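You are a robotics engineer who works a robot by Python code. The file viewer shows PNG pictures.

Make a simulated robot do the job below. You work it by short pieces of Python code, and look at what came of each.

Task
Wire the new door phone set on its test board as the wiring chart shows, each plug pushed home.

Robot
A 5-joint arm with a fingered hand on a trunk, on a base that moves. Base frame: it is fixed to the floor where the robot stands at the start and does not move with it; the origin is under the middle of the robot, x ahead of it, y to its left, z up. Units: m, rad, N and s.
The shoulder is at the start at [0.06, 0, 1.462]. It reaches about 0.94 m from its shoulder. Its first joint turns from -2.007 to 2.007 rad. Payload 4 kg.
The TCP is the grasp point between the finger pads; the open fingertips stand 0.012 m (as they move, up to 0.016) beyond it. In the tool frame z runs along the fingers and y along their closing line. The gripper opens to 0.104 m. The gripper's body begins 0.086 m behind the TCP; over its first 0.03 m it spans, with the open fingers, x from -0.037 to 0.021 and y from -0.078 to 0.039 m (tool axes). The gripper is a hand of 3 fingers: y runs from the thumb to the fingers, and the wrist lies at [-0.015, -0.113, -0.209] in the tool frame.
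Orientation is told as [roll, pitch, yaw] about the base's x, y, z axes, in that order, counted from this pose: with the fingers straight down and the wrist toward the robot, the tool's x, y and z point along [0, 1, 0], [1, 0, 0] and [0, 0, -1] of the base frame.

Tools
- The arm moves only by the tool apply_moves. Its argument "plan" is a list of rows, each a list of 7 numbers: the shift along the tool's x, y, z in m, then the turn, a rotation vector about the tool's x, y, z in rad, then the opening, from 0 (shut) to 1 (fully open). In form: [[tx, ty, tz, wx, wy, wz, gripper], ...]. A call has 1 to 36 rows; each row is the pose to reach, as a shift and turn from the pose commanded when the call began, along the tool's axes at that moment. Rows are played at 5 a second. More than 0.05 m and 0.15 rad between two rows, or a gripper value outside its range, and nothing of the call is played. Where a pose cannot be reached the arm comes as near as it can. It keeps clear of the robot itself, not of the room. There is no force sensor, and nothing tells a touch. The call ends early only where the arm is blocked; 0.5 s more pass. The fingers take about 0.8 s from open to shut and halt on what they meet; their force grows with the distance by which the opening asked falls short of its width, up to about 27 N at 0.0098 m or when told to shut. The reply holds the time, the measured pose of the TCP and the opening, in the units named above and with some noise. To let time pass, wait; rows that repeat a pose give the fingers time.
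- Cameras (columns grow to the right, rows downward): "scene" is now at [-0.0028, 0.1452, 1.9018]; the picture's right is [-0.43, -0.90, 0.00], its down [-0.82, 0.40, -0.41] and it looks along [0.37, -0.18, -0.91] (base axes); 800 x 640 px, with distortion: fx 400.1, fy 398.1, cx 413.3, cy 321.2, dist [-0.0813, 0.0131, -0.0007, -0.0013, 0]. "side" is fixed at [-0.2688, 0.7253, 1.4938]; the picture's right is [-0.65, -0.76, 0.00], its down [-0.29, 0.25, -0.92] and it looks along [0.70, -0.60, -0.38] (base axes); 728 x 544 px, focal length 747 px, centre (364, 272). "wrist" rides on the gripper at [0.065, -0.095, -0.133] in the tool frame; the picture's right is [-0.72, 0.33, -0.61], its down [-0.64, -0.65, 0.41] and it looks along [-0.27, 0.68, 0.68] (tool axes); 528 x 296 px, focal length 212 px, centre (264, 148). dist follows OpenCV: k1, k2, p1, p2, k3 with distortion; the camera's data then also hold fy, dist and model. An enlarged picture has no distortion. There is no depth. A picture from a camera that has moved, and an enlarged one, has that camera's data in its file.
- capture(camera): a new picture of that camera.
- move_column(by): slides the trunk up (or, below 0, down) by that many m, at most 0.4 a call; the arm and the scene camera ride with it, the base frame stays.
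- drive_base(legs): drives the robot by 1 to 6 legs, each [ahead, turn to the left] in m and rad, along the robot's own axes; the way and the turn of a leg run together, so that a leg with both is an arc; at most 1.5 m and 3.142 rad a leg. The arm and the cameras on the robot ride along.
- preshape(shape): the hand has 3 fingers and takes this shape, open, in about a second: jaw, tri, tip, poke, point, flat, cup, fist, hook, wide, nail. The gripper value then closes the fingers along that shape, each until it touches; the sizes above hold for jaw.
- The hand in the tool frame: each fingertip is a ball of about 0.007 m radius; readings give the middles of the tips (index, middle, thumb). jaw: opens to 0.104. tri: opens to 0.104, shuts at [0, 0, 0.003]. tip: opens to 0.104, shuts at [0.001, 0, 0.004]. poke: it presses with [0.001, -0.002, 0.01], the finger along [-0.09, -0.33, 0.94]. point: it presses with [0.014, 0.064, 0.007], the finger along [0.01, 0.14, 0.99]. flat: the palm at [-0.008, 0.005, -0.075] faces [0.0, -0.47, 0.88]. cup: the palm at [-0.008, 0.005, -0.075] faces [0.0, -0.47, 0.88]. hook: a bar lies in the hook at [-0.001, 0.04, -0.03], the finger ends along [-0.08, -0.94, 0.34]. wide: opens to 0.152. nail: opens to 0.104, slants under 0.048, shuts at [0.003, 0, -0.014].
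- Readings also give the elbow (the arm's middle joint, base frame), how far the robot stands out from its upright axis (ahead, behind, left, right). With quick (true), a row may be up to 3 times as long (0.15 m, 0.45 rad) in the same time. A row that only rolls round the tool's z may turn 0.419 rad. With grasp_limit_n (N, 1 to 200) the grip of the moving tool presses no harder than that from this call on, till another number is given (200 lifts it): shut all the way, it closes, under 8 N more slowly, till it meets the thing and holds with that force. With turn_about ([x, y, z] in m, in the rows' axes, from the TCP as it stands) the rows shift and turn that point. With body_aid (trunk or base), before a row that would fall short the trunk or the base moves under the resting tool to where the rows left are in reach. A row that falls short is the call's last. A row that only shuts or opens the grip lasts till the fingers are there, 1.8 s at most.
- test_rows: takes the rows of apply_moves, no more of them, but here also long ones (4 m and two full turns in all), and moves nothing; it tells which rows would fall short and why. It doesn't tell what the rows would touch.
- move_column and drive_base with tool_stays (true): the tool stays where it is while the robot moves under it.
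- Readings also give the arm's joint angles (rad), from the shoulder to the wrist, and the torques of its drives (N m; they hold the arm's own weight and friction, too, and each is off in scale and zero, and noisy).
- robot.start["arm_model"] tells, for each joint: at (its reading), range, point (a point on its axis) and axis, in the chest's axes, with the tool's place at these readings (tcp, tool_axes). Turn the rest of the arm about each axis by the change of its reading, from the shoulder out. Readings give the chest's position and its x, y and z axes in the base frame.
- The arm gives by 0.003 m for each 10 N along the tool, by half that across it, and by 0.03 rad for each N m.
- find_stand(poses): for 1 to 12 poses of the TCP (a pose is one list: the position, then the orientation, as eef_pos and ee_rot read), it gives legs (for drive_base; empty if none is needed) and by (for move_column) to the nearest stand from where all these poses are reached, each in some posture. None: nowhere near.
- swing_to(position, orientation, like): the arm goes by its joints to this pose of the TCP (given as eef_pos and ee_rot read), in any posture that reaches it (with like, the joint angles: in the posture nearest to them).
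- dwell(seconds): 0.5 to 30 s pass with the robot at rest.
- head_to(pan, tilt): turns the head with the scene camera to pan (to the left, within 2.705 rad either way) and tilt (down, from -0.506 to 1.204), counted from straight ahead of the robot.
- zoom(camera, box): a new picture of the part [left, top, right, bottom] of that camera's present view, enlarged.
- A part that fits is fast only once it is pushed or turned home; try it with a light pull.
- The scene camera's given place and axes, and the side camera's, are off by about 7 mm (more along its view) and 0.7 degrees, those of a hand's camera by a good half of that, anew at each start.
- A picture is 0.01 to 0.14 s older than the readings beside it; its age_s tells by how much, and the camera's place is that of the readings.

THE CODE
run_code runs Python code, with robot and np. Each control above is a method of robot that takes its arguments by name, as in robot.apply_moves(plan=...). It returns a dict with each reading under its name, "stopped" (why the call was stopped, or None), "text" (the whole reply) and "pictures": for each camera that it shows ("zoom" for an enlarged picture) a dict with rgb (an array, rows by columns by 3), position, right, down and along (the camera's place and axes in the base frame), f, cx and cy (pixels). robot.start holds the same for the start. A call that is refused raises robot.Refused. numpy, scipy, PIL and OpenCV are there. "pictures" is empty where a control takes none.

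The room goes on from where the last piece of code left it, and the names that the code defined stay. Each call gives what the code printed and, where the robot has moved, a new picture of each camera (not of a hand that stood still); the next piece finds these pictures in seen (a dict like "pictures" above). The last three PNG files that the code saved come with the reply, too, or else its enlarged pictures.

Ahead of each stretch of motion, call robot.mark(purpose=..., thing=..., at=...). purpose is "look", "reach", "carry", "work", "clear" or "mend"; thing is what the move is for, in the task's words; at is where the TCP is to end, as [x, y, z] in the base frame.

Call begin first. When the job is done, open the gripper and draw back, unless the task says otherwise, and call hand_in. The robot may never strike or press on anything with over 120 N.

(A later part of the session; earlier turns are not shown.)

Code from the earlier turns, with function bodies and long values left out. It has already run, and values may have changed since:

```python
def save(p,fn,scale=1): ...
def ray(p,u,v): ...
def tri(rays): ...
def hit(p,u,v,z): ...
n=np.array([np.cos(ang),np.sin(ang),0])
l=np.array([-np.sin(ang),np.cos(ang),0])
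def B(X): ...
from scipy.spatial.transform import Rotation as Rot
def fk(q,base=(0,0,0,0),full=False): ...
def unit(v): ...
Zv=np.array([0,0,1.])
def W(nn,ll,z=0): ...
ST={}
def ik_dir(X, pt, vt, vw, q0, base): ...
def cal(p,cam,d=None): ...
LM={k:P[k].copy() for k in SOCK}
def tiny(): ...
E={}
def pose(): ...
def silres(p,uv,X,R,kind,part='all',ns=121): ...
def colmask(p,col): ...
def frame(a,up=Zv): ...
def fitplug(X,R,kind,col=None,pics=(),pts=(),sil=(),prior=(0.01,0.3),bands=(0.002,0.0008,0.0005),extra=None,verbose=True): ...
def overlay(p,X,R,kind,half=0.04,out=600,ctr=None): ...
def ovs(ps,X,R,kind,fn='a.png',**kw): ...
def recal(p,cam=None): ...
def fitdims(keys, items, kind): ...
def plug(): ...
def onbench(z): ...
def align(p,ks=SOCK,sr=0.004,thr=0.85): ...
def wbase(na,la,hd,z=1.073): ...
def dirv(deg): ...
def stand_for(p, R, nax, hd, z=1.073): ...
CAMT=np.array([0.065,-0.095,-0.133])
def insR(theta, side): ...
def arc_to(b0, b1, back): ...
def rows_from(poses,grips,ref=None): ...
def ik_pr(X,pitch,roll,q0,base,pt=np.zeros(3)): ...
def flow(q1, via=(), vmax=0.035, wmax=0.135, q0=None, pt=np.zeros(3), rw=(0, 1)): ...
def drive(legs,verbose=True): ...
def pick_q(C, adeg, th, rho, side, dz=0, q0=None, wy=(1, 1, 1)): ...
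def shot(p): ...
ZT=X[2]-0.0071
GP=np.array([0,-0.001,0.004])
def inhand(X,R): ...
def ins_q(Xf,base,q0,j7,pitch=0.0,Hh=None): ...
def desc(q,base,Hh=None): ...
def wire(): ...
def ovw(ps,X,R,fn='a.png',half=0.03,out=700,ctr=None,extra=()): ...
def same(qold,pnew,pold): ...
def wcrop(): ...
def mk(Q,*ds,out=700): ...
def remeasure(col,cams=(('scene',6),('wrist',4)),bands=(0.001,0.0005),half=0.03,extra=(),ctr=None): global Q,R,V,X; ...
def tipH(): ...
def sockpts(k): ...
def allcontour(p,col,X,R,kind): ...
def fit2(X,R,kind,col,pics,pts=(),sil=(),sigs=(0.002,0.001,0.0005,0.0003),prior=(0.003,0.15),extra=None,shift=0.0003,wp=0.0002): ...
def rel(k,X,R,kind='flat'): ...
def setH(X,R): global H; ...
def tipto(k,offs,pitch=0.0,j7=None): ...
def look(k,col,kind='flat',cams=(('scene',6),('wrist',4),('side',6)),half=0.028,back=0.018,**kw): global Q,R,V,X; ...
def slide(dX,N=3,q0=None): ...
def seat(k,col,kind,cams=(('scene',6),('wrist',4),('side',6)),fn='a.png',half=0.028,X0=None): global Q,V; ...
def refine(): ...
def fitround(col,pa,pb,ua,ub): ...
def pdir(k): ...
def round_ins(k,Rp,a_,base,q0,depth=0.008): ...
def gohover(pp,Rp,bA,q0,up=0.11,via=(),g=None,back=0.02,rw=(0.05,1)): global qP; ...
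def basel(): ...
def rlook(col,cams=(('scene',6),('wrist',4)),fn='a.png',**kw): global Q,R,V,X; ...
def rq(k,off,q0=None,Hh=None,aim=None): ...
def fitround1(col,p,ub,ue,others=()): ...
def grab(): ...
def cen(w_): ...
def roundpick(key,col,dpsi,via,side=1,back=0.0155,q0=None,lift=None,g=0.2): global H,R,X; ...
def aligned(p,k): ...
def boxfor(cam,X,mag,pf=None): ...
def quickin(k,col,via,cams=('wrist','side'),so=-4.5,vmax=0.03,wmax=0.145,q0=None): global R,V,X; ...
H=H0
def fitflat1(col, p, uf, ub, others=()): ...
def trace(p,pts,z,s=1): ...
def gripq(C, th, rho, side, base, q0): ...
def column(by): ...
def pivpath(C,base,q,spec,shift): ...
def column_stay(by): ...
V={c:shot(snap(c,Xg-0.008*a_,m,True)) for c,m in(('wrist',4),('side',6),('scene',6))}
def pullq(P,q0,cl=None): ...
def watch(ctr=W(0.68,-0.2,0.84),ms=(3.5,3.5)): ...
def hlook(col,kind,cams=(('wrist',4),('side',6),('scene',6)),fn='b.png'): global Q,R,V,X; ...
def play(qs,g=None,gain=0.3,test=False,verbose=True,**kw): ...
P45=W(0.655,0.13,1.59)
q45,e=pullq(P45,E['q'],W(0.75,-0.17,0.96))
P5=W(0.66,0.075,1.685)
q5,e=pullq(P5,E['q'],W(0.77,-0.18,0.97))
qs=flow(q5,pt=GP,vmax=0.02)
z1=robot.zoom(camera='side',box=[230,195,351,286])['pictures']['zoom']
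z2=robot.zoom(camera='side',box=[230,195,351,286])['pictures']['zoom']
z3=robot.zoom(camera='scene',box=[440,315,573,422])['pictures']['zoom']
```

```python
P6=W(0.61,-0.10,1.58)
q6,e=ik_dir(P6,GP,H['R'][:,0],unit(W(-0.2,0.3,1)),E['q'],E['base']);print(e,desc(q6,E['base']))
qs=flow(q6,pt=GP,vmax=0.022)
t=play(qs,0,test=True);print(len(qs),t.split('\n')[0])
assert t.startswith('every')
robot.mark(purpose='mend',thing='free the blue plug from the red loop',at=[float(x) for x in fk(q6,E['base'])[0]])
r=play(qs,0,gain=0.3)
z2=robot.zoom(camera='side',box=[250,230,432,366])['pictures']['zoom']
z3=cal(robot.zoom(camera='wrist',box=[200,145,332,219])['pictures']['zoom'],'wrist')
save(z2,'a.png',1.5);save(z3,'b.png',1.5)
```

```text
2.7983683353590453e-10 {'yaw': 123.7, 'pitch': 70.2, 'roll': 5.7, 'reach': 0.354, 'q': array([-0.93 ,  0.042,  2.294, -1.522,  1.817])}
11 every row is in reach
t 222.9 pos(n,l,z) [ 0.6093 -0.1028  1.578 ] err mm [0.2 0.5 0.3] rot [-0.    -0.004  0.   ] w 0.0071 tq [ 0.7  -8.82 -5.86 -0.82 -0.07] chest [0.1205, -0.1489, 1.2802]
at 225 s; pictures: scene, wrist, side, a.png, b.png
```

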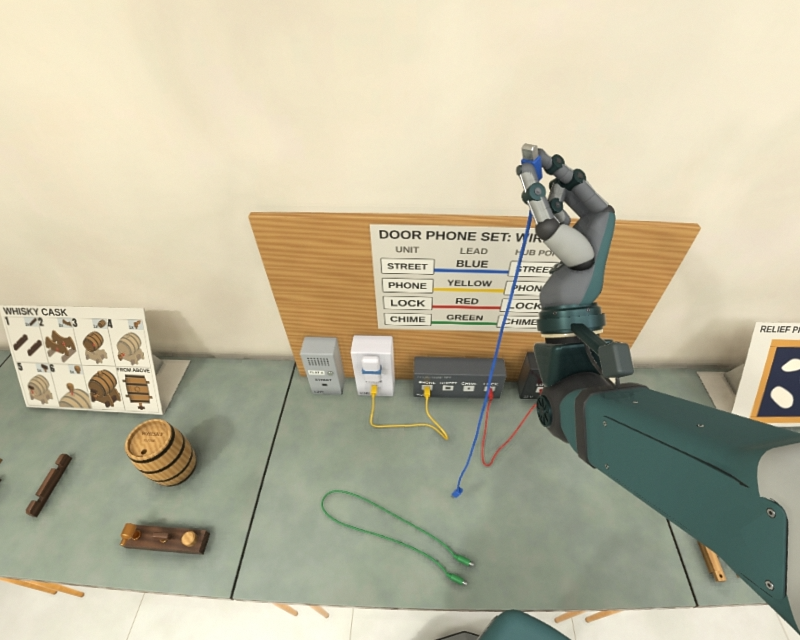

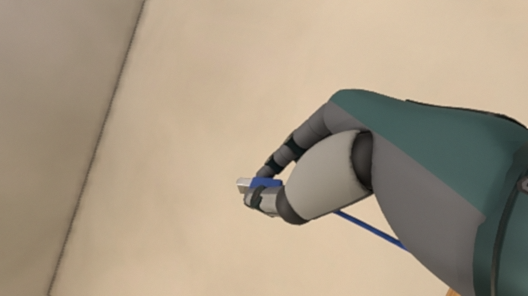

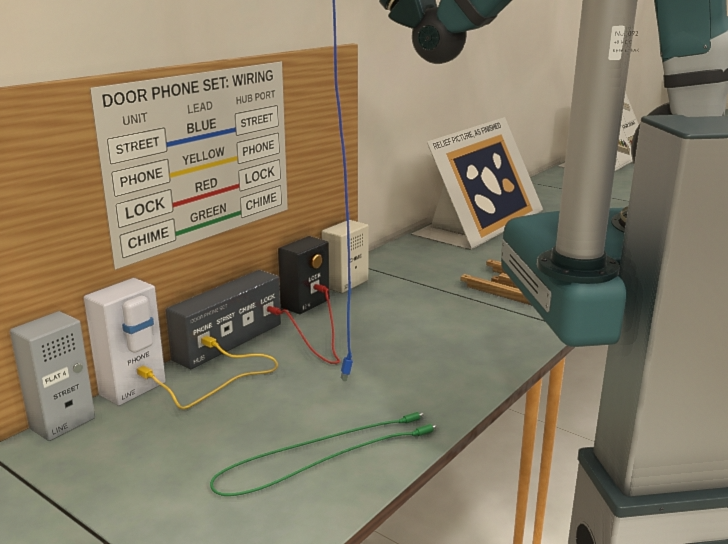

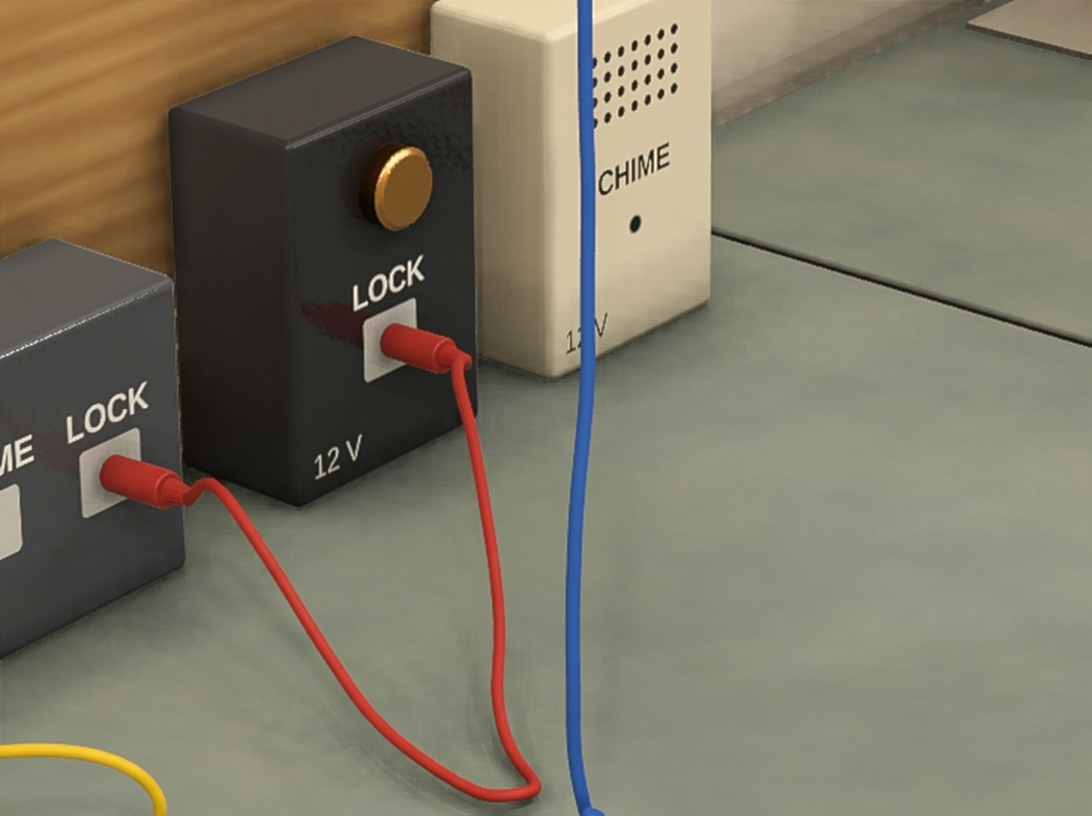

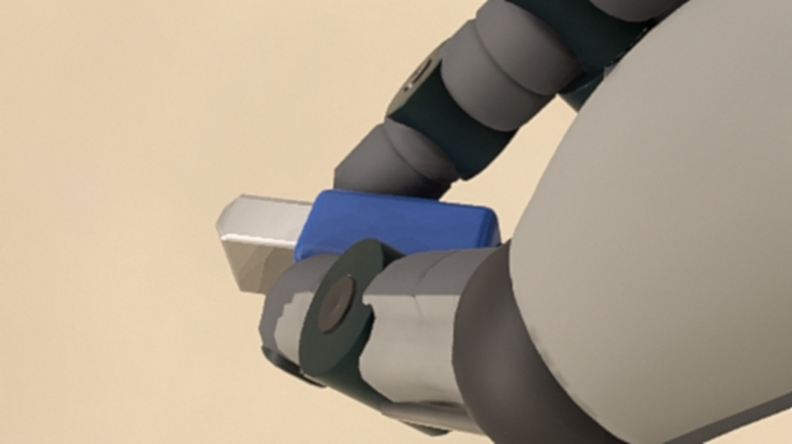

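```python
H['p']=H['p']-0.006*H['R'][:,0]
X,R=plug()
pw=cal(robot.zoom(camera='wrist',box=[200,145,332,219])['pictures']['zoom'],'wrist')
psn=cal(robot.zoom(camera='scene',box=[465,105,598,212])['pictures']['zoom'],'scene')
X,R=fit2(X,R,'flat','blue',[pw,psn]);h_=inhand(X,R)
Q=ovw([pw,psn],X,R,'a.png',half=0.03,out=800)
sd_=cal(seen['side'],'side');sc_=cal(seen['scene'],'scene')
print('B1 hangs at',B(tri([ray(sd_,346,368),ray(sc_,457,493)])[0]))
```

```text
face(n,l,z) [ 0.6122 -0.0971  1.5868] yaw 113.4 pitch 69.5 roll 7.6 N [67, 65] sd [0.35 0.12 0.11] [2.  1.1 0.9] rms 0.36
in hand face [0.0025 0.0005 0.0106] theta 50.6 psi -3.1 roll 0.9 centre [-0.0055  0.0012  0.001 ]
B1 hangs at [ 0.575 -0.088  0.861]
at 229 s; pictures: a.png
```

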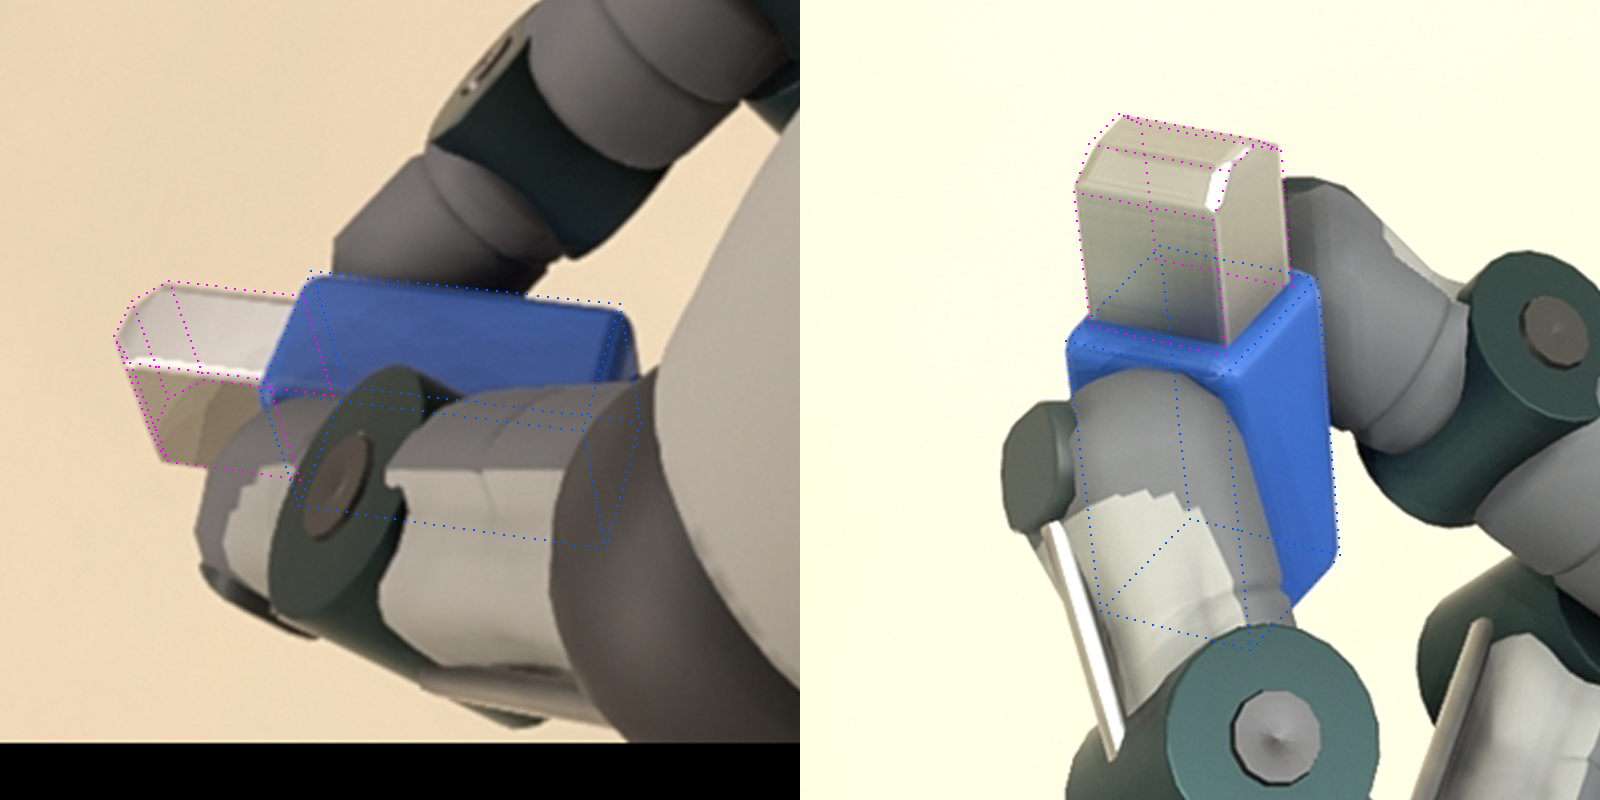

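```python
setH(X,R)
pa=cal(robot.zoom(camera='scene',box=[400,430,533,537])['pictures']['zoom'],'scene')
pb=cal(robot.zoom(camera='side',box=[280,320,401,411])['pictures']['zoom'],'side')
save(np.hstack([pa['rgb'][:544],pb['rgb']]),'a.png',1.3)
print('wide dir of B2',B(R[:,1]),np.degrees(np.arctan2(R[:,1]@l,R[:,1]@n)))
print('yellow',[B(hit(sc_,u,v,ZT+0.003)) for u,v in((446,438),(428,425),(373,425))],'red',B(hit(sc_,487,464,ZT+0.003)),'cask',B(hit(sc_,190,460,ZT+0.04)),B(hit(sc_,208,540,ZT+0.02)))
```

```text
wide dir of B2 [-0.709 -0.692  0.132] -135.70167174273251
yellow [array([ 0.737, -0.072,  0.804]), array([ 0.774, -0.026,  0.804]), array([0.769, 0.118, 0.804])] red [ 0.669 -0.171  0.804] cask [0.635 0.544 0.841] [0.465 0.445 0.821]
at 234 s; pictures: a.png
```

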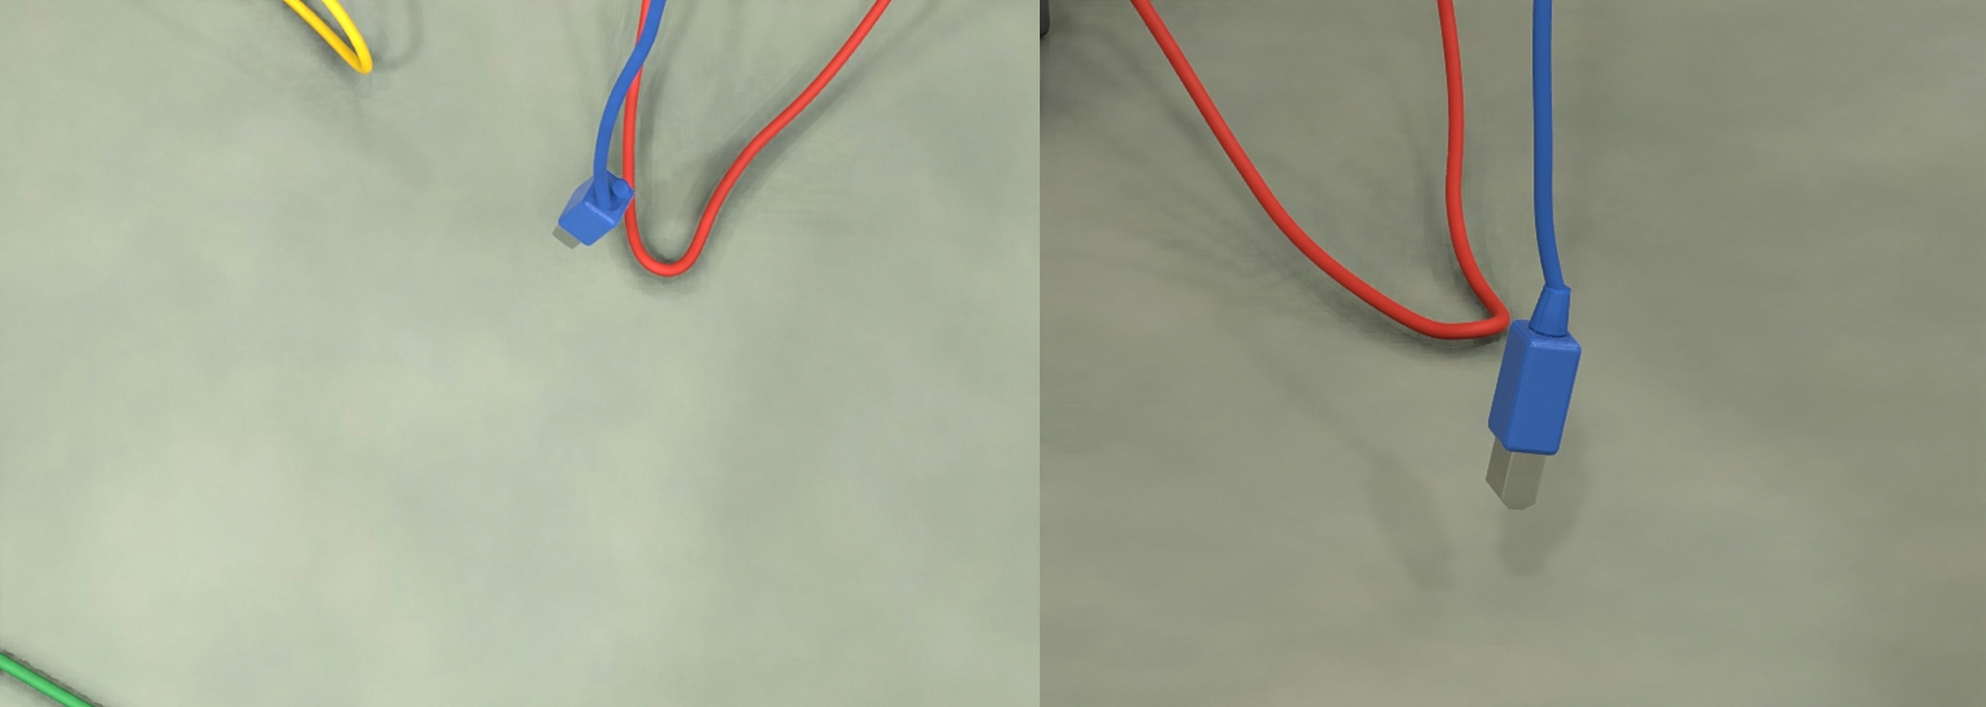

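```python
def twist(q,base=None):
    Rr=fk(q,E['base'] if base is None else base)[1]@H['R'];a_=Rr[:,0];ax=np.cross(a_,Zv);s_=np.linalg.norm(ax)
    w_=Rot.from_rotvec(ax/max(s_,1e-9)*np.arctan2(s_,a_[2])).apply(Rr[:,1]);return np.degrees(np.arctan2(w_@l,w_@n))
print('now',twist(E['q']),E['q'],E['q'][1:4].sum())
for P in(W(0.665,-0.08,1.55),W(0.62,0.08,1.46),W(0.625,0.36,1.17)):
    print(B(P))
    for pit in(0.8,1.1,1.4):
        for j7 in(1.8,2.2,2.6,3.0):
            q,e=ik_pr(P,pit,j7,E['q'],E['base'],GP);d_=desc(q,E['base']);print('  ',pit,j7,round(e,4),'twist',round(twist(q)),d_['yaw'],d_['pitch'],q.round(2))
```

```text
now -134.4166161200253 [-0.9298  0.0428  2.2933 -1.523   1.816 ] 0.8131370762801335
[ 0.665 -0.08   1.55 ]
   0.8 1.8 0.0 twist -134 115.3 68.6 [-0.95  0.26  2.13 -1.58  1.8 ]
   0.8 2.2 0.0 twist -118 177.2 81.1 [-0.97  0.29  2.1  -1.6   2.2 ]
   0.8 2.6 0.0 twist -102 -99.2 72.3 [-1.    0.31  2.09 -1.6   2.6 ]
   0.8 3.0 0.0 twist -84 -74.9 56.2 [-1.03  0.31  2.09 -1.6   3.  ]
   1.1 1.8 0.0 twist -131 72.6 66.6 [-0.95  0.04  2.23 -1.16  1.8 ]
   1.1 2.2 0.0 twist -118 26.0 81.2 [-0.97  0.07  2.22 -1.19  2.2 ]
   1.1 2.6 0.0 twist -104 -45.5 70.8 [-1.    0.09  2.22 -1.2   2.6 ]
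   1.1 3.0 0.0 twist -90 -51.1 52.5 [-1.03  0.09  2.22 -1.2   3.  ]
   1.4 1.8 0.0 twist -128 48.5 55.3 [-0.95 -0.15  2.21 -0.66  1.8 ]
   1.4 2.2 0.0 twist -117 16.6 64.2 [-0.97 -0.12  2.22 -0.7   2.2 ]
   1.4 2.6 0.0 twist -107 -19.3 58.4 [-1.   -0.11  2.23 -0.72  2.6 ]
   1.4 3.0 0.0 twist -95 -34.9 43.2 [-1.03 -0.11  2.23 -0.72  3.  ]
[0.62 0.08 1.46]
   0.8 1.8 0.0 twist -117 132.4 68.6 [-1.25  0.5   2.09 -1.79  1.8 ]
   0.8 2.2 0.0 twist -101 -165.8 81.1 [-1.27  0.54  2.06 -1.8   2.2 ]
   0.8 2.6 0.0 twist -85 -82.2 72.3 [-1.3   0.56  2.04 -1.8   2.6 ]
   0.8 3.0 0.0 twist -67 -57.9 56.2 [-1.32  0.55  2.04 -1.8   3.  ]
   1.1 1.8 0.0 twist -114 89.7 66.6 [-1.25  0.28  2.24 -1.42  1.8 ]
   1.1 2.2 0.0 twist -101 43.1 81.2 [-1.27  0.31  2.23 -1.44  2.2 ]
   1.1 2.6 0.0 twist -87 -28.5 70.8 [-1.3   0.33  2.22 -1.45  2.6 ]
   1.1 3.0 0.0 twist -73 -34.2 52.5 [-1.32  0.33  2.22 -1.45  3.  ]
   1.4 1.8 0.0 twist -111 65.6 55.3 [-1.25  0.06  2.29 -0.94  1.8 ]
   1.4 2.2 0.0 twist -100 33.6 64.2 [-1.27  0.09  2.29 -0.98  2.2 ]
   1.4 2.6 0.0 twist -90 -2.3 58.4 [-1.3   0.1   2.29 -0.99  2.6 ]
   1.4 3.0 0.0 twist -78 -17.9 43.2 [-1.32  0.1   2.29 -0.99  3.  ]
[0.625 0.36  1.17 ]
   0.8 1.8 0.0 twist -98 151.7 68.6 [-1.58  1.61  0.81 -1.62  1.8 ]
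   0.8 2.2 0.0 twist -82 -146.9 81.1 [-1.6   1.68  0.69 -1.57  2.2 ]
   0.8 2.6 0.0 twist -66 -63.6 72.3 [-1.62  1.72  0.61 -1.53  2.6 ]
   0.8 3.0 0.0 twist -49 -39.8 56.2 [-1.64  1.72  0.62 -1.54  3.  ]
   1.1 1.8 0.0 twist -95 108.9 66.6 [-1.58  1.33  1.28 -1.5   1.8 ]
   1.1 2.2 0.0 twist -82 62.0 81.2 [-1.6   1.37  1.22 -1.49  2.2 ]
   1.1 2.6 0.0 twist -68 -10.0 70.8 [-1.62  1.39  1.19 -1.48  2.6 ]
   1.1 3.0 0.0 twist -55 -16.0 52.5 [-1.64  1.38  1.2  -1.48  3.  ]
   1.4 1.8 0.0 twist -91 84.8 55.3 [-1.58  1.11  1.53 -1.24  1.8 ]
   1.4 2.2 0.0 twist -81 52.6 64.2 [-1.6   1.14  1.51 -1.24  2.2 ]
   1.4 2.6 0.0 twist -71 16.2 58.4 [-1.62  1.15  1.49 -1.25  2.6 ]
   1.4 3.0 0.0 twist -60 0.2 43.2 [-1.64  1.15  1.49 -1.25  3.  ]
at 234 s; pictures: none, as the robot has not moved
```

```python
qa,e=ik_pr(W(0.675,-0.085,1.545),1.0,1.45,E['q'],E['base'],GP)
qb,e=ik_pr(W(0.625,0.11,1.43),1.1,1.3,qa,E['base'],GP);print(twist(qa),twist(qb),desc(qb,E['base']))
s1=flow(qa,[W(0.66,-0.105,1.578)],pt=GP,vmax=0.013);s2=flow(qb,[W(0.645,0.0,1.51)],pt=GP,vmax=0.02,q0=qa)
qs=s1+s2
t=play(qs,0,test=True);print(len(s1),len(qs),t.split('\n')[0])
assert t.startswith('every')
robot.mark(purpose='carry',thing='blue plug to the STREET unit, laying its lead on the bench',at=[float(x) for x in LM['uSTREET']-0.03*n])
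r=play(qs,0,gain=0.3)
z2=robot.zoom(camera='side',box=[200,310,382,446])['pictures']['zoom'];save(z2,'a.png',1.5)
```

```text
-145.32987594968117 -128.49548981484887 {'yaw': 94.5, 'pitch': 43.4, 'roll': 32.1, 'reach': 0.379, 'q': array([-1.277,  0.33 ,  2.209, -1.439,  1.3  ])}
9 23 every row is in reach
t 242.6 pos(n,l,z) [0.6253 0.107  1.4305] err mm [1.2 1.  0.9] rot [ 0.    -0.005 -0.001] w 0.0076 tq [  0.38 -12.65  -5.04  -0.81  -0.19] chest [0.1203, -0.1488, 1.2802]
at 244 s; pictures: scene, wrist, side, a.png
```

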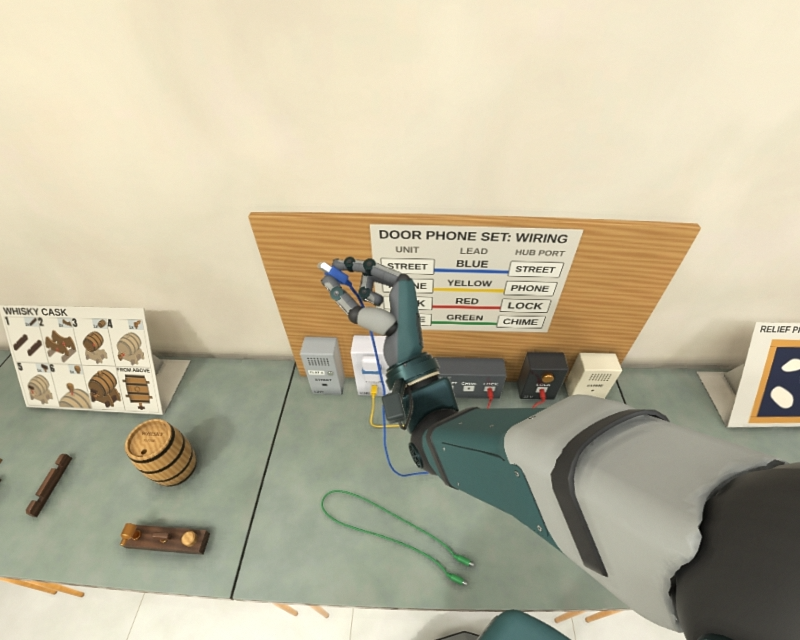

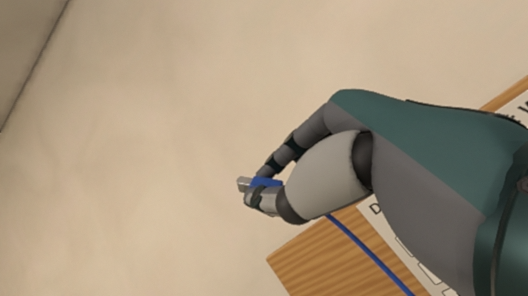

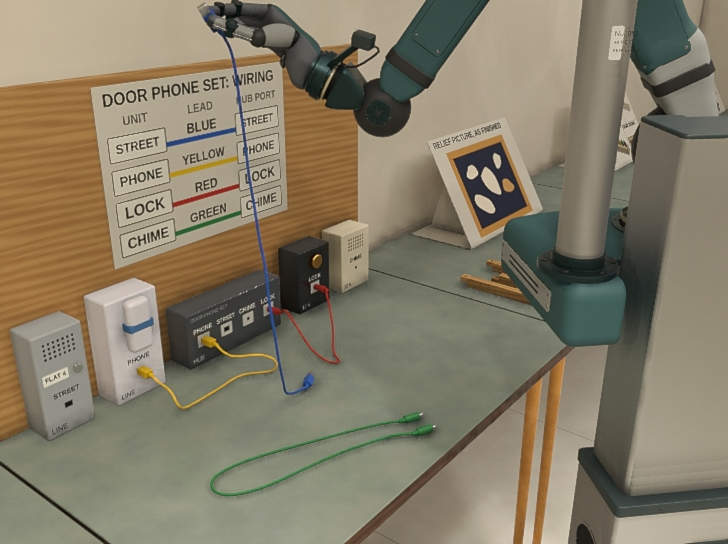

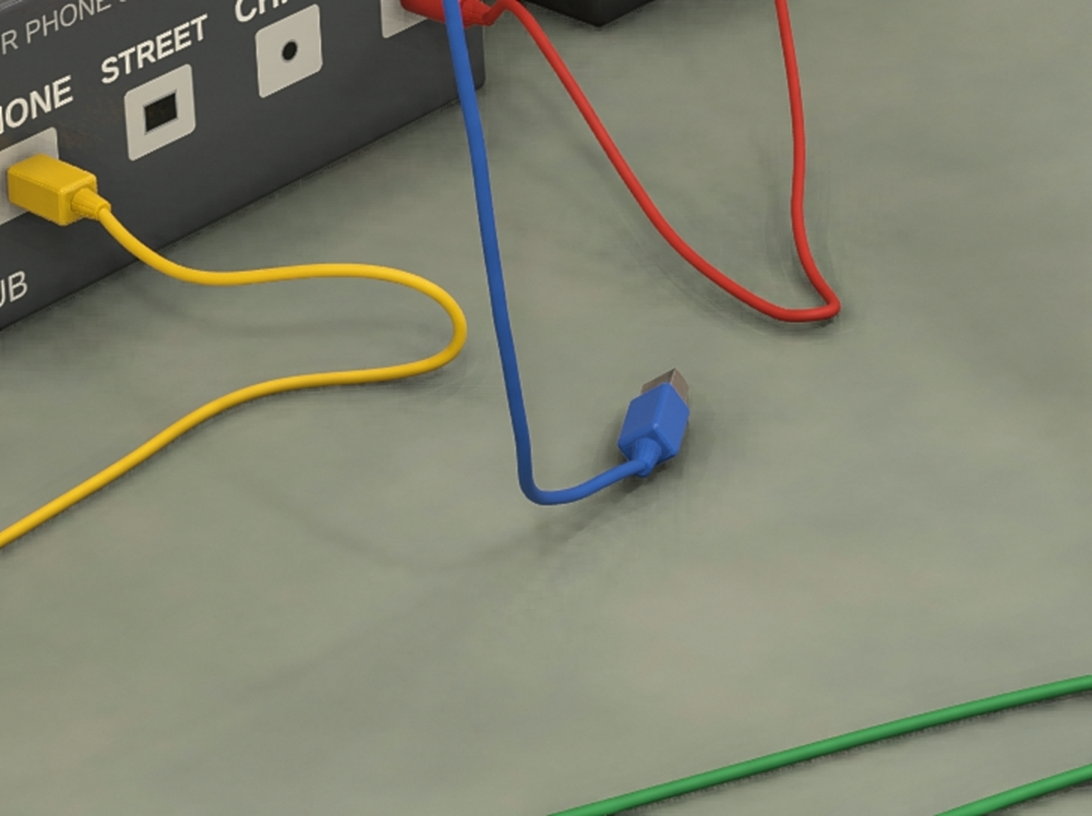

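```python
qc,e=ik_pr(W(0.645,0.27,1.36),1.3,1.4,E['q'],E['base'],GP)
r=play(flow(qc,pt=GP,vmax=0.03),0,gain=0.3)
column(-0.22)
hlook('blue','flat')
z2=robot.zoom(camera='side',box=[100,310,382,520])['pictures']['zoom'];save(z2,'a.png',1.5)
```

```text
t 246.0 pos(n,l,z) [0.6446 0.2662 1.3576] err mm [-0.4  0.3 -2.2] rot [ 0.003 -0.     0.001] w 0.0079 tq [  0.34 -17.08  -5.29  -0.93  -0.17] chest [0.1205, -0.1487, 1.2802]
chest [0.1201, -0.1495, 1.0641] None
face(n,l,z) [0.6463 0.2761 1.1441] yaw 93.6 pitch 36.5 roll 47.0 N [26, 33, 37] sd [0.34 0.2  0.14] [1.7 1.1 1. ] rms 0.73
in hand face [0.0021 0.0002 0.0099] theta 56.8 psi -4.4 roll 0.3 centre [-0.0047  0.0012 -0.0006]
at 250 s; pictures: scene, wrist, side, b.png, a.png
```

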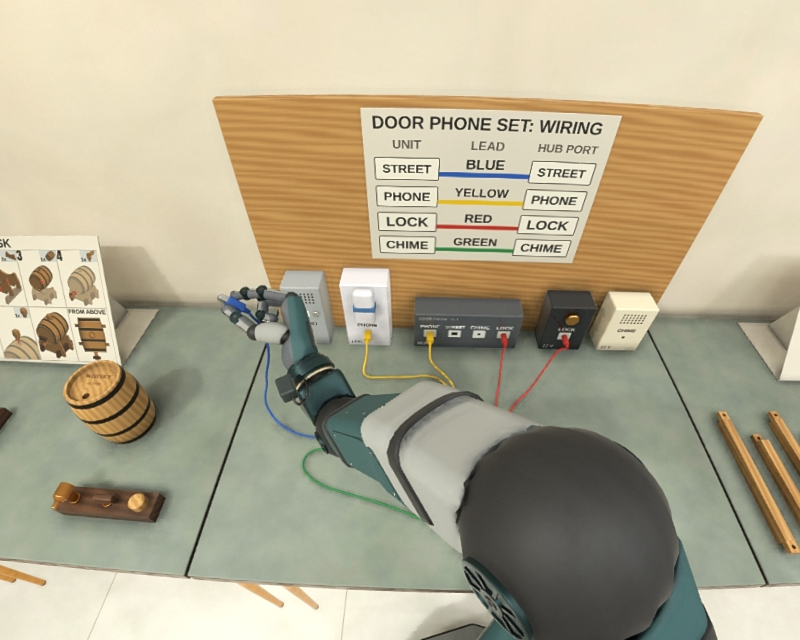

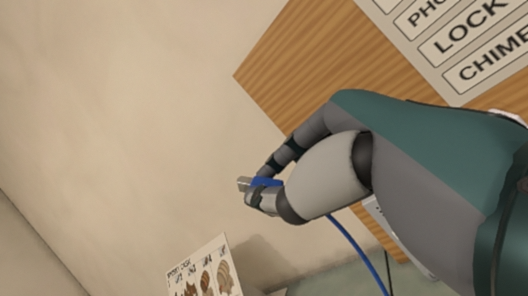

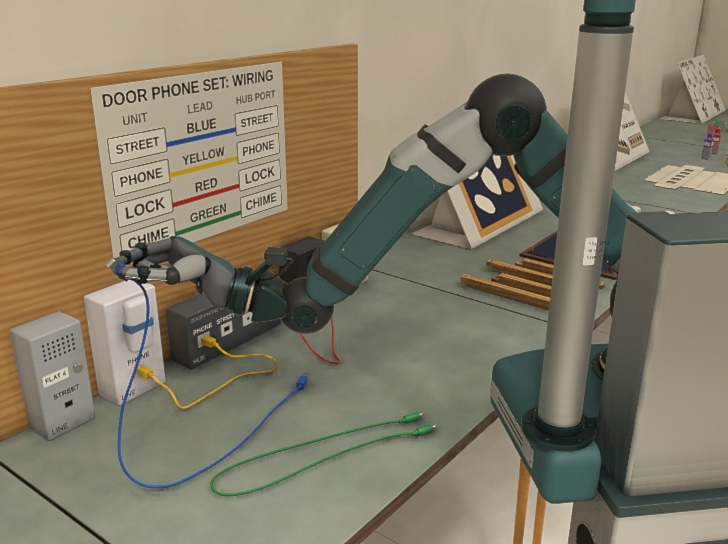

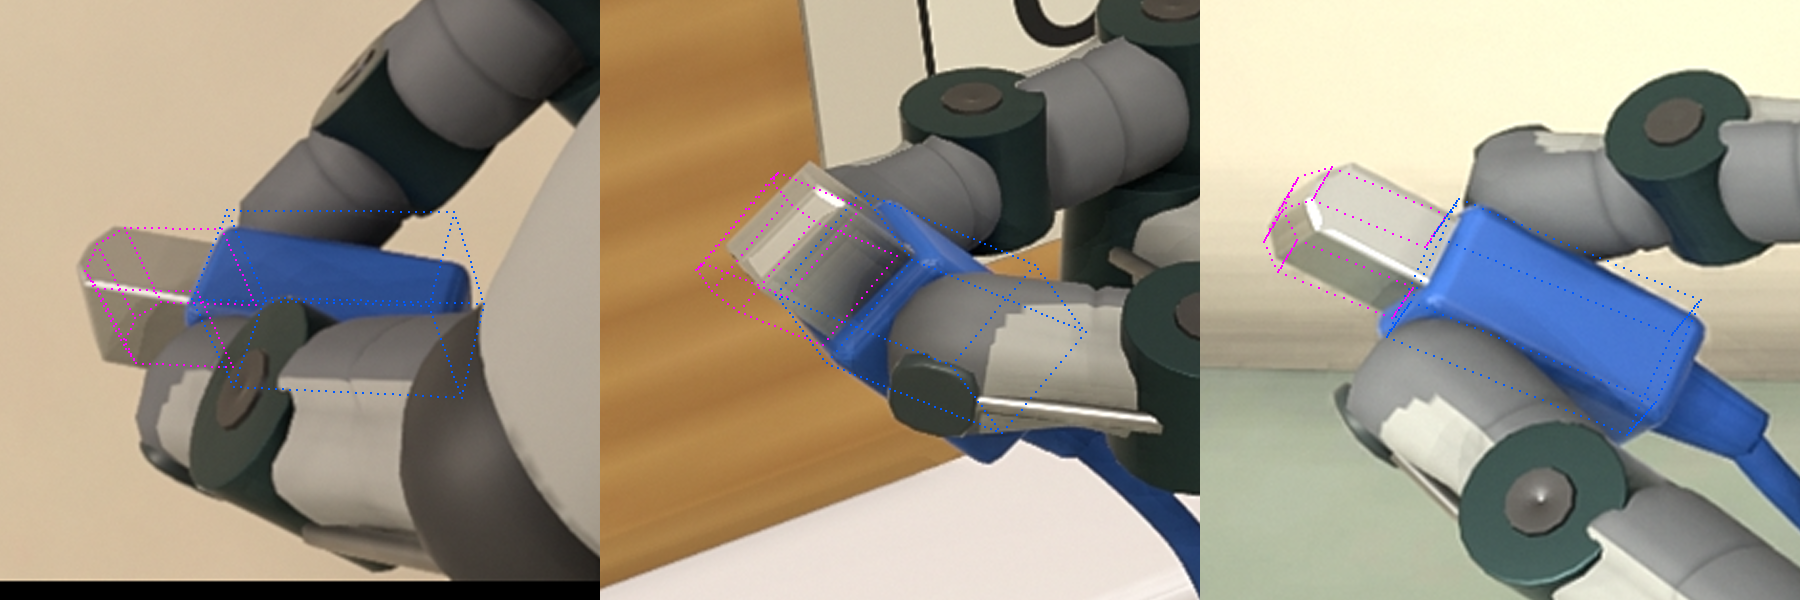

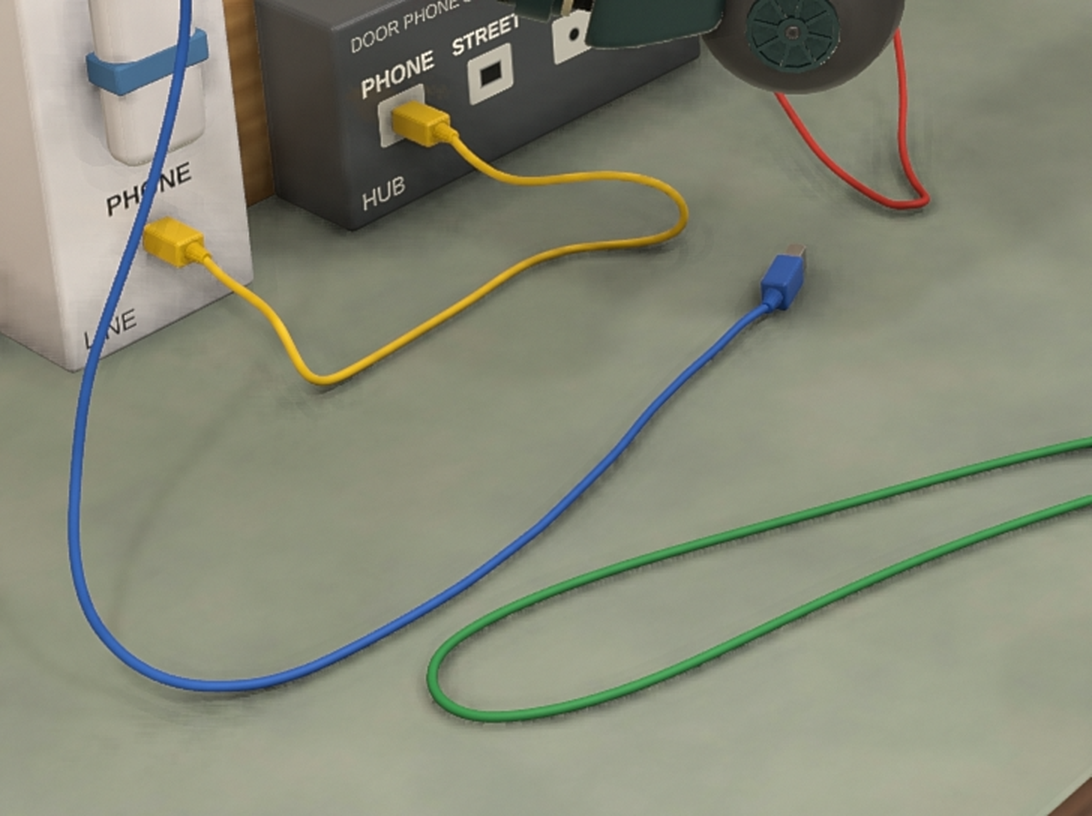

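```python
import io,contextlib
def score(X,R,kind,col,pics,sg=0.0003):
    s=0
    for p in pics:
        uv=allcontour(p,col,X,R,kind)
        if len(uv):
            r0=silres(p,uv,X,R,kind,'col',41);s+=np.exp(-0.5*(r0/sg)**2).sum()-0.5*(r0>3*sg).sum()
    return s
def fitms(X,R,kind,col,pics,angs=(-16,-8,0,8),axis=None,ctr=None,**kw):
    axis=ST['R'][:,1] if axis is None else axis;ctr=ST['p']+ST['R']@GP if ctr is None else ctr;best=None
    for a_ in angs:
        Rr=Rot.from_rotvec(axis*np.radians(a_)).as_matrix()
        b=io.StringIO()
        with contextlib.redirect_stdout(b): Xn,Rn=fit2(ctr+Rr@(X-ctr),Rr@R,kind,col,pics,**kw)
        s=score(Xn,Rn,kind,col,pics);print(a_,round(s),b.getvalue()[:150].strip())
        if best is None or s>best[0]: best=(s,Xn,Rn)
    return best[1:]
X,R=fitms(*plug(),'flat','blue',list(V.values()),angs=(-8,6,12,18));inhand(X,R)
Q=ovw(list(V.values()),X,R,'b.png',half=0.03,out=600)
```

```text
-8 16 face(n,l,z) [0.6461 0.2761 1.1438] yaw 92.8 pitch 33.7 roll 50.5 N [28, 29, 37] sd [0.34 0.2  0.14] [1.8 1.1 1. ] rms 0.76
6 24 face(n,l,z) [0.6465 0.2762 1.1442] yaw 92.2 pitch 36.6 roll 46.5 N [23, 26, 39] sd [0.34 0.22 0.15] [1.7 1.  1.1] rms 0.66
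12 34 face(n,l,z) [0.6463 0.2758 1.1445] yaw 91.1 pitch 38.5 roll 44.5 N [20, 22, 49] sd [0.28 0.22 0.18] [1.5 0.8 1.2] rms 0.58
18 57 face(n,l,z) [0.6462 0.2754 1.1448] yaw 91.5 pitch 41.6 roll 41.3 N [19, 19, 57] sd [0.24 0.2  0.17] [1.3 0.7 1.2] rms 0.47
in hand face [0.0028 0.0005 0.0093] theta 52.8 psi -0.8 roll -4.2 centre [-0.0047  0.0007 -0.0007]
at 250 s; pictures: b.png
```

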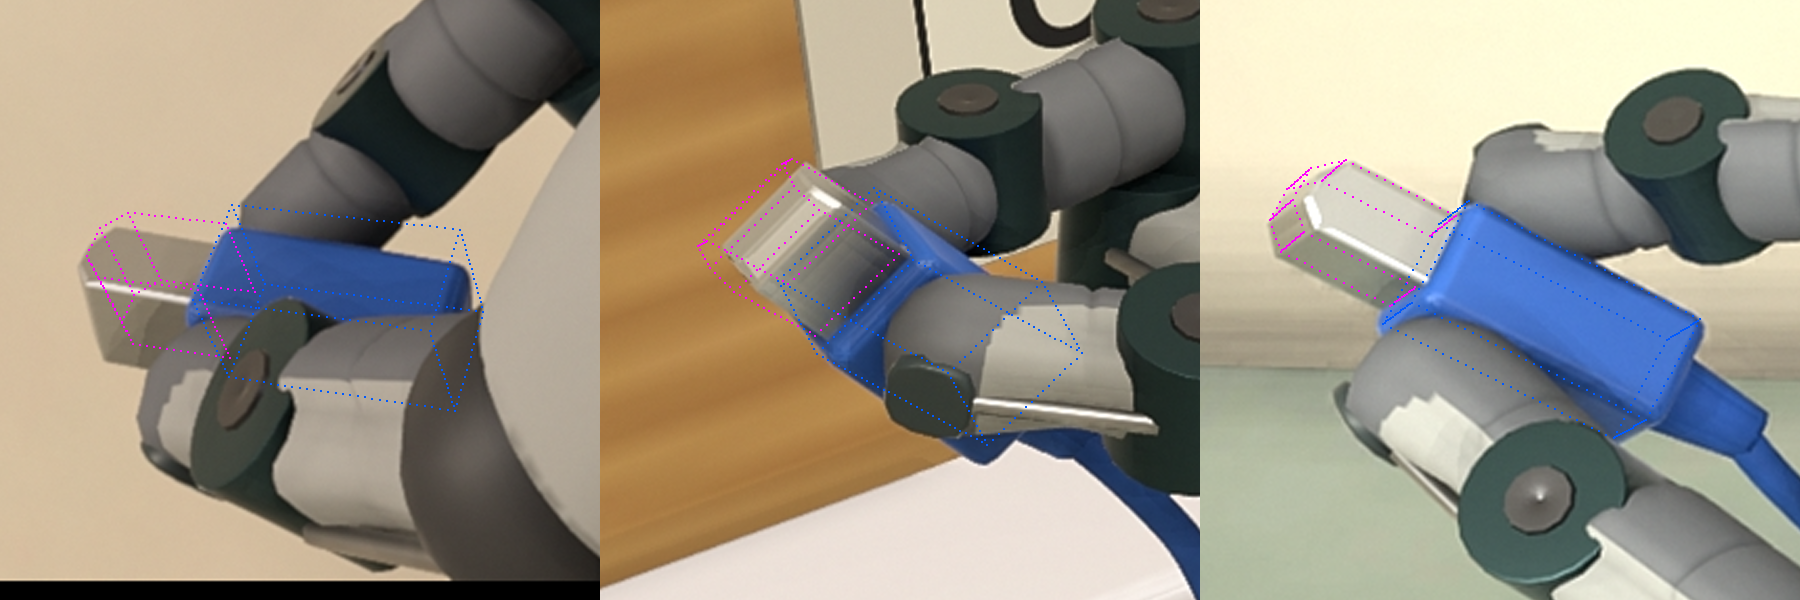

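```python
def pinchprior(sp=0.0006,sr=0.05):
    p_,R_=ST['p'],ST['R'];g_=p_+R_@GP
    return lambda X,R:[((g_-X)@R[:,2])/sp,(R_[:,1]@R[:,0])/sr,(R_[:,1]@R[:,1])/sr]
def Hmeas(): return ST['p']+ST['R']@H['p'],ST['R']@H['R']
X,R=fitms(*Hmeas(),'flat','blue',[V['wrist']],angs=(-8,0,8,16),extra=pinchprior());inhand(X,R)
Q=ovw(list(V.values()),X,R,'b.png',half=0.03,out=600)
```

```text
-8 23 face(n,l,z) [0.6453 0.2755 1.1419] yaw 84.2 pitch 19.2 roll 64.1 N [30] sd [0.58 0.74 0.2 ] [1.9 1.8 1.5] rms 0.3
0 21 face(n,l,z) [0.6451 0.2759 1.1422] yaw 86.7 pitch 23.9 roll 60.1 N [28] sd [0.58 0.72 0.21] [2.  1.8 1.8] rms 0.34
8 17 face(n,l,z) [0.6457 0.2772 1.1424] yaw 86.2 pitch 29.5 roll 55.0 N [28] sd [0.69 0.72 0.26] [2.3 2.1 2.8] rms 0.46
16 58 face(n,l,z) [0.6447 0.2768 1.1443] yaw 95.2 pitch 47.3 roll 37.7 N [63] sd [0.64 0.62 0.27] [2.4 1.6 2.2] rms 0.33
in hand face [ 0.0027 -0.0014  0.0102] theta 46.5 psi -0.8 roll 0.9 centre [-0.0059 -0.0013  0.0011]
at 250 s; pictures: b.png
```

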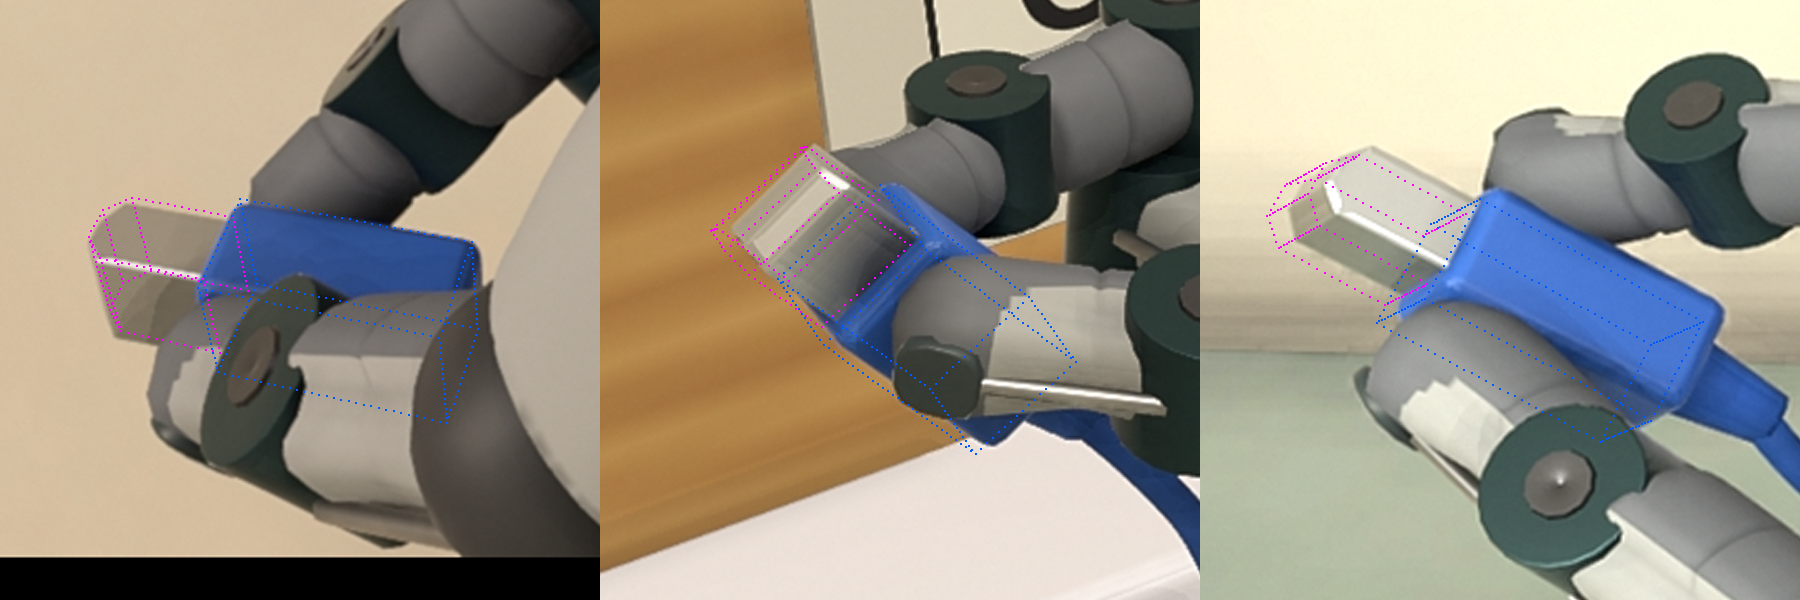

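```python
H=dict(p=ST['R'].T@(X-ST['p']),R=ST['R'].T@R)
for pit in(0,3,6,9):
    qI,e=ins_q(LM['uSTREET']-0.008*n,E['base'],np.array([-1.3,1.0,1.0,0.3,3.0]),3.0,pit,tipH());print(pit,round(e,4),desc(qI,E['base']))
qI,e=ins_q(LM['uSTREET']+0.02*n,E['base'],qI,3.0,0,tipH());print('deep',round(e,4),desc(qI,E['base']))
qI,e=ins_q(LM['uSTREET']-0.012*n,E['base'],qI,3.0,5,tipH());pI=fk(qI,E['base'])[0]
qs=flow(qI,[W(0.68,0.30,1.05),pI+W(-0.07,0.01,0.03)],vmax=0.03,wmax=0.135,rw=(0,0.85))
print(len(qs),play(qs,0,test=True).split('\n')[0])
for q in qs: p_,R_,J=fk(q,E['base'],True);print(B(p_),B(p_+R_@CAMT),B(J[3]))
tiny()
```

```text
0 0.0 {'yaw': -3.9, 'pitch': 0.0, 'roll': 8.0, 'reach': 0.645, 'q': array([-1.368,  1.183,  1.   ,  0.145,  3.   ])}
3 0.0 {'yaw': -4.0, 'pitch': 3.0, 'roll': 5.6, 'reach': 0.638, 'q': array([-1.368,  1.184,  1.047,  0.031,  3.   ])}
6 0.0 {'yaw': -4.1, 'pitch': 6.0, 'roll': 3.3, 'reach': 0.634, 'q': array([-1.368,  1.192,  1.081, -0.078,  3.   ])}
9 0.0 {'yaw': -4.5, 'pitch': 9.0, 'roll': 0.8, 'reach': 0.63, 'q': array([-1.368,  1.207,  1.104, -0.182,  3.   ])}
deep 0.0 {'yaw': -4.9, 'pitch': 0.0, 'roll': 8.0, 'reach': 0.668, 'q': array([-1.35 ,  1.282,  0.8  ,  0.247,  3.   ])}
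18 every row is in reach
[0.647 0.268 1.137] [0.511 0.159 1.16 ] [0.498 0.095 1.069]
[0.654 0.272 1.12 ] [0.523 0.159 1.153] [0.501 0.098 1.062]
[0.661 0.276 1.102] [0.537 0.159 1.145] [0.506 0.101 1.054]
[0.669 0.278 1.083] [0.551 0.158 1.135] [0.51  0.104 1.046]
[0.677 0.279 1.063] [0.566 0.157 1.123] [0.515 0.106 1.037]
[0.686 0.279 1.043] [0.581 0.155 1.11 ] [0.521 0.109 1.028]
[0.696 0.279 1.023] [0.597 0.153 1.096] [0.527 0.111 1.02 ]
[0.706 0.278 1.002] [0.613 0.151 1.081] [0.534 0.113 1.011]
[0.716 0.276 0.982] [0.629 0.148 1.066] [0.541 0.115 1.004]
[0.726 0.274 0.963] [0.644 0.145 1.05 ] [0.549 0.118 0.997]
[0.737 0.271 0.944] [0.66  0.142 1.035] [0.559 0.121 0.991]
[0.748 0.269 0.926] [0.675 0.139 1.02 ] [0.569 0.124 0.986]
[0.76  0.266 0.91 ] [0.689 0.136 1.006] [0.579 0.127 0.983]
[0.771 0.263 0.894] [0.703 0.134 0.993] [0.591 0.132 0.981]
[0.782 0.26  0.881] [0.716 0.131 0.981] [0.604 0.136 0.981]
[0.794 0.257 0.868] [0.729 0.13  0.971] [0.618 0.142 0.981]
[0.815 0.253 0.852] [0.748 0.126 0.954] [0.637 0.141 0.964]
[0.825 0.251 0.847] [0.756 0.125 0.95 ] [0.646 0.14  0.959]
at 250 s; pictures: scene, wrist, side, t.png
```

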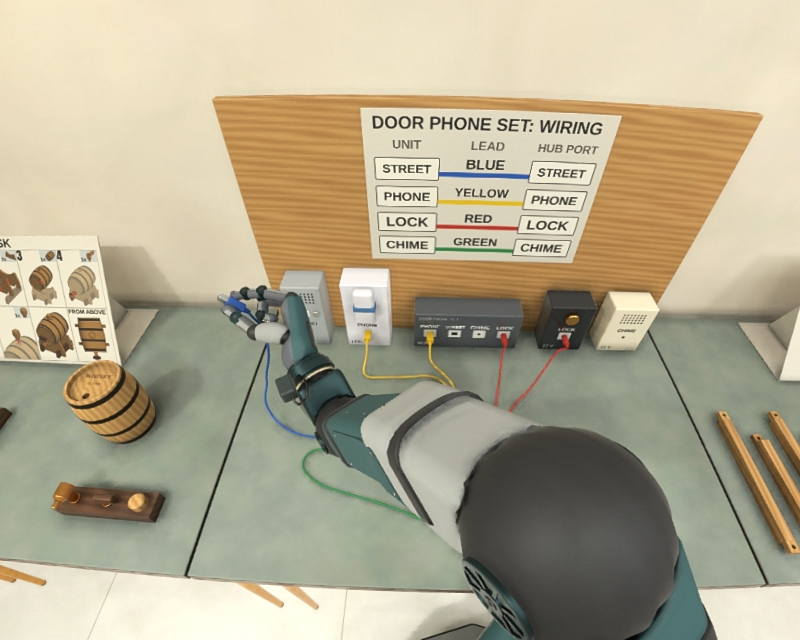

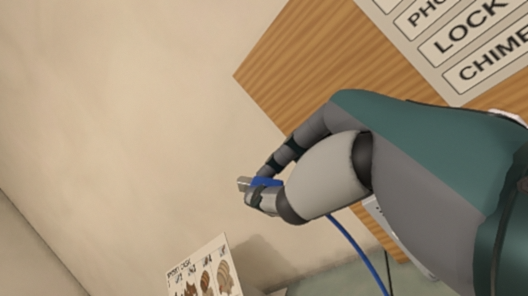

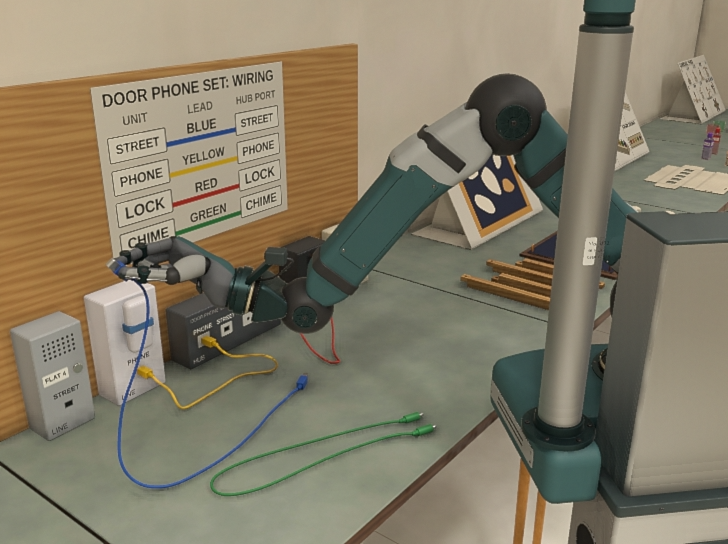

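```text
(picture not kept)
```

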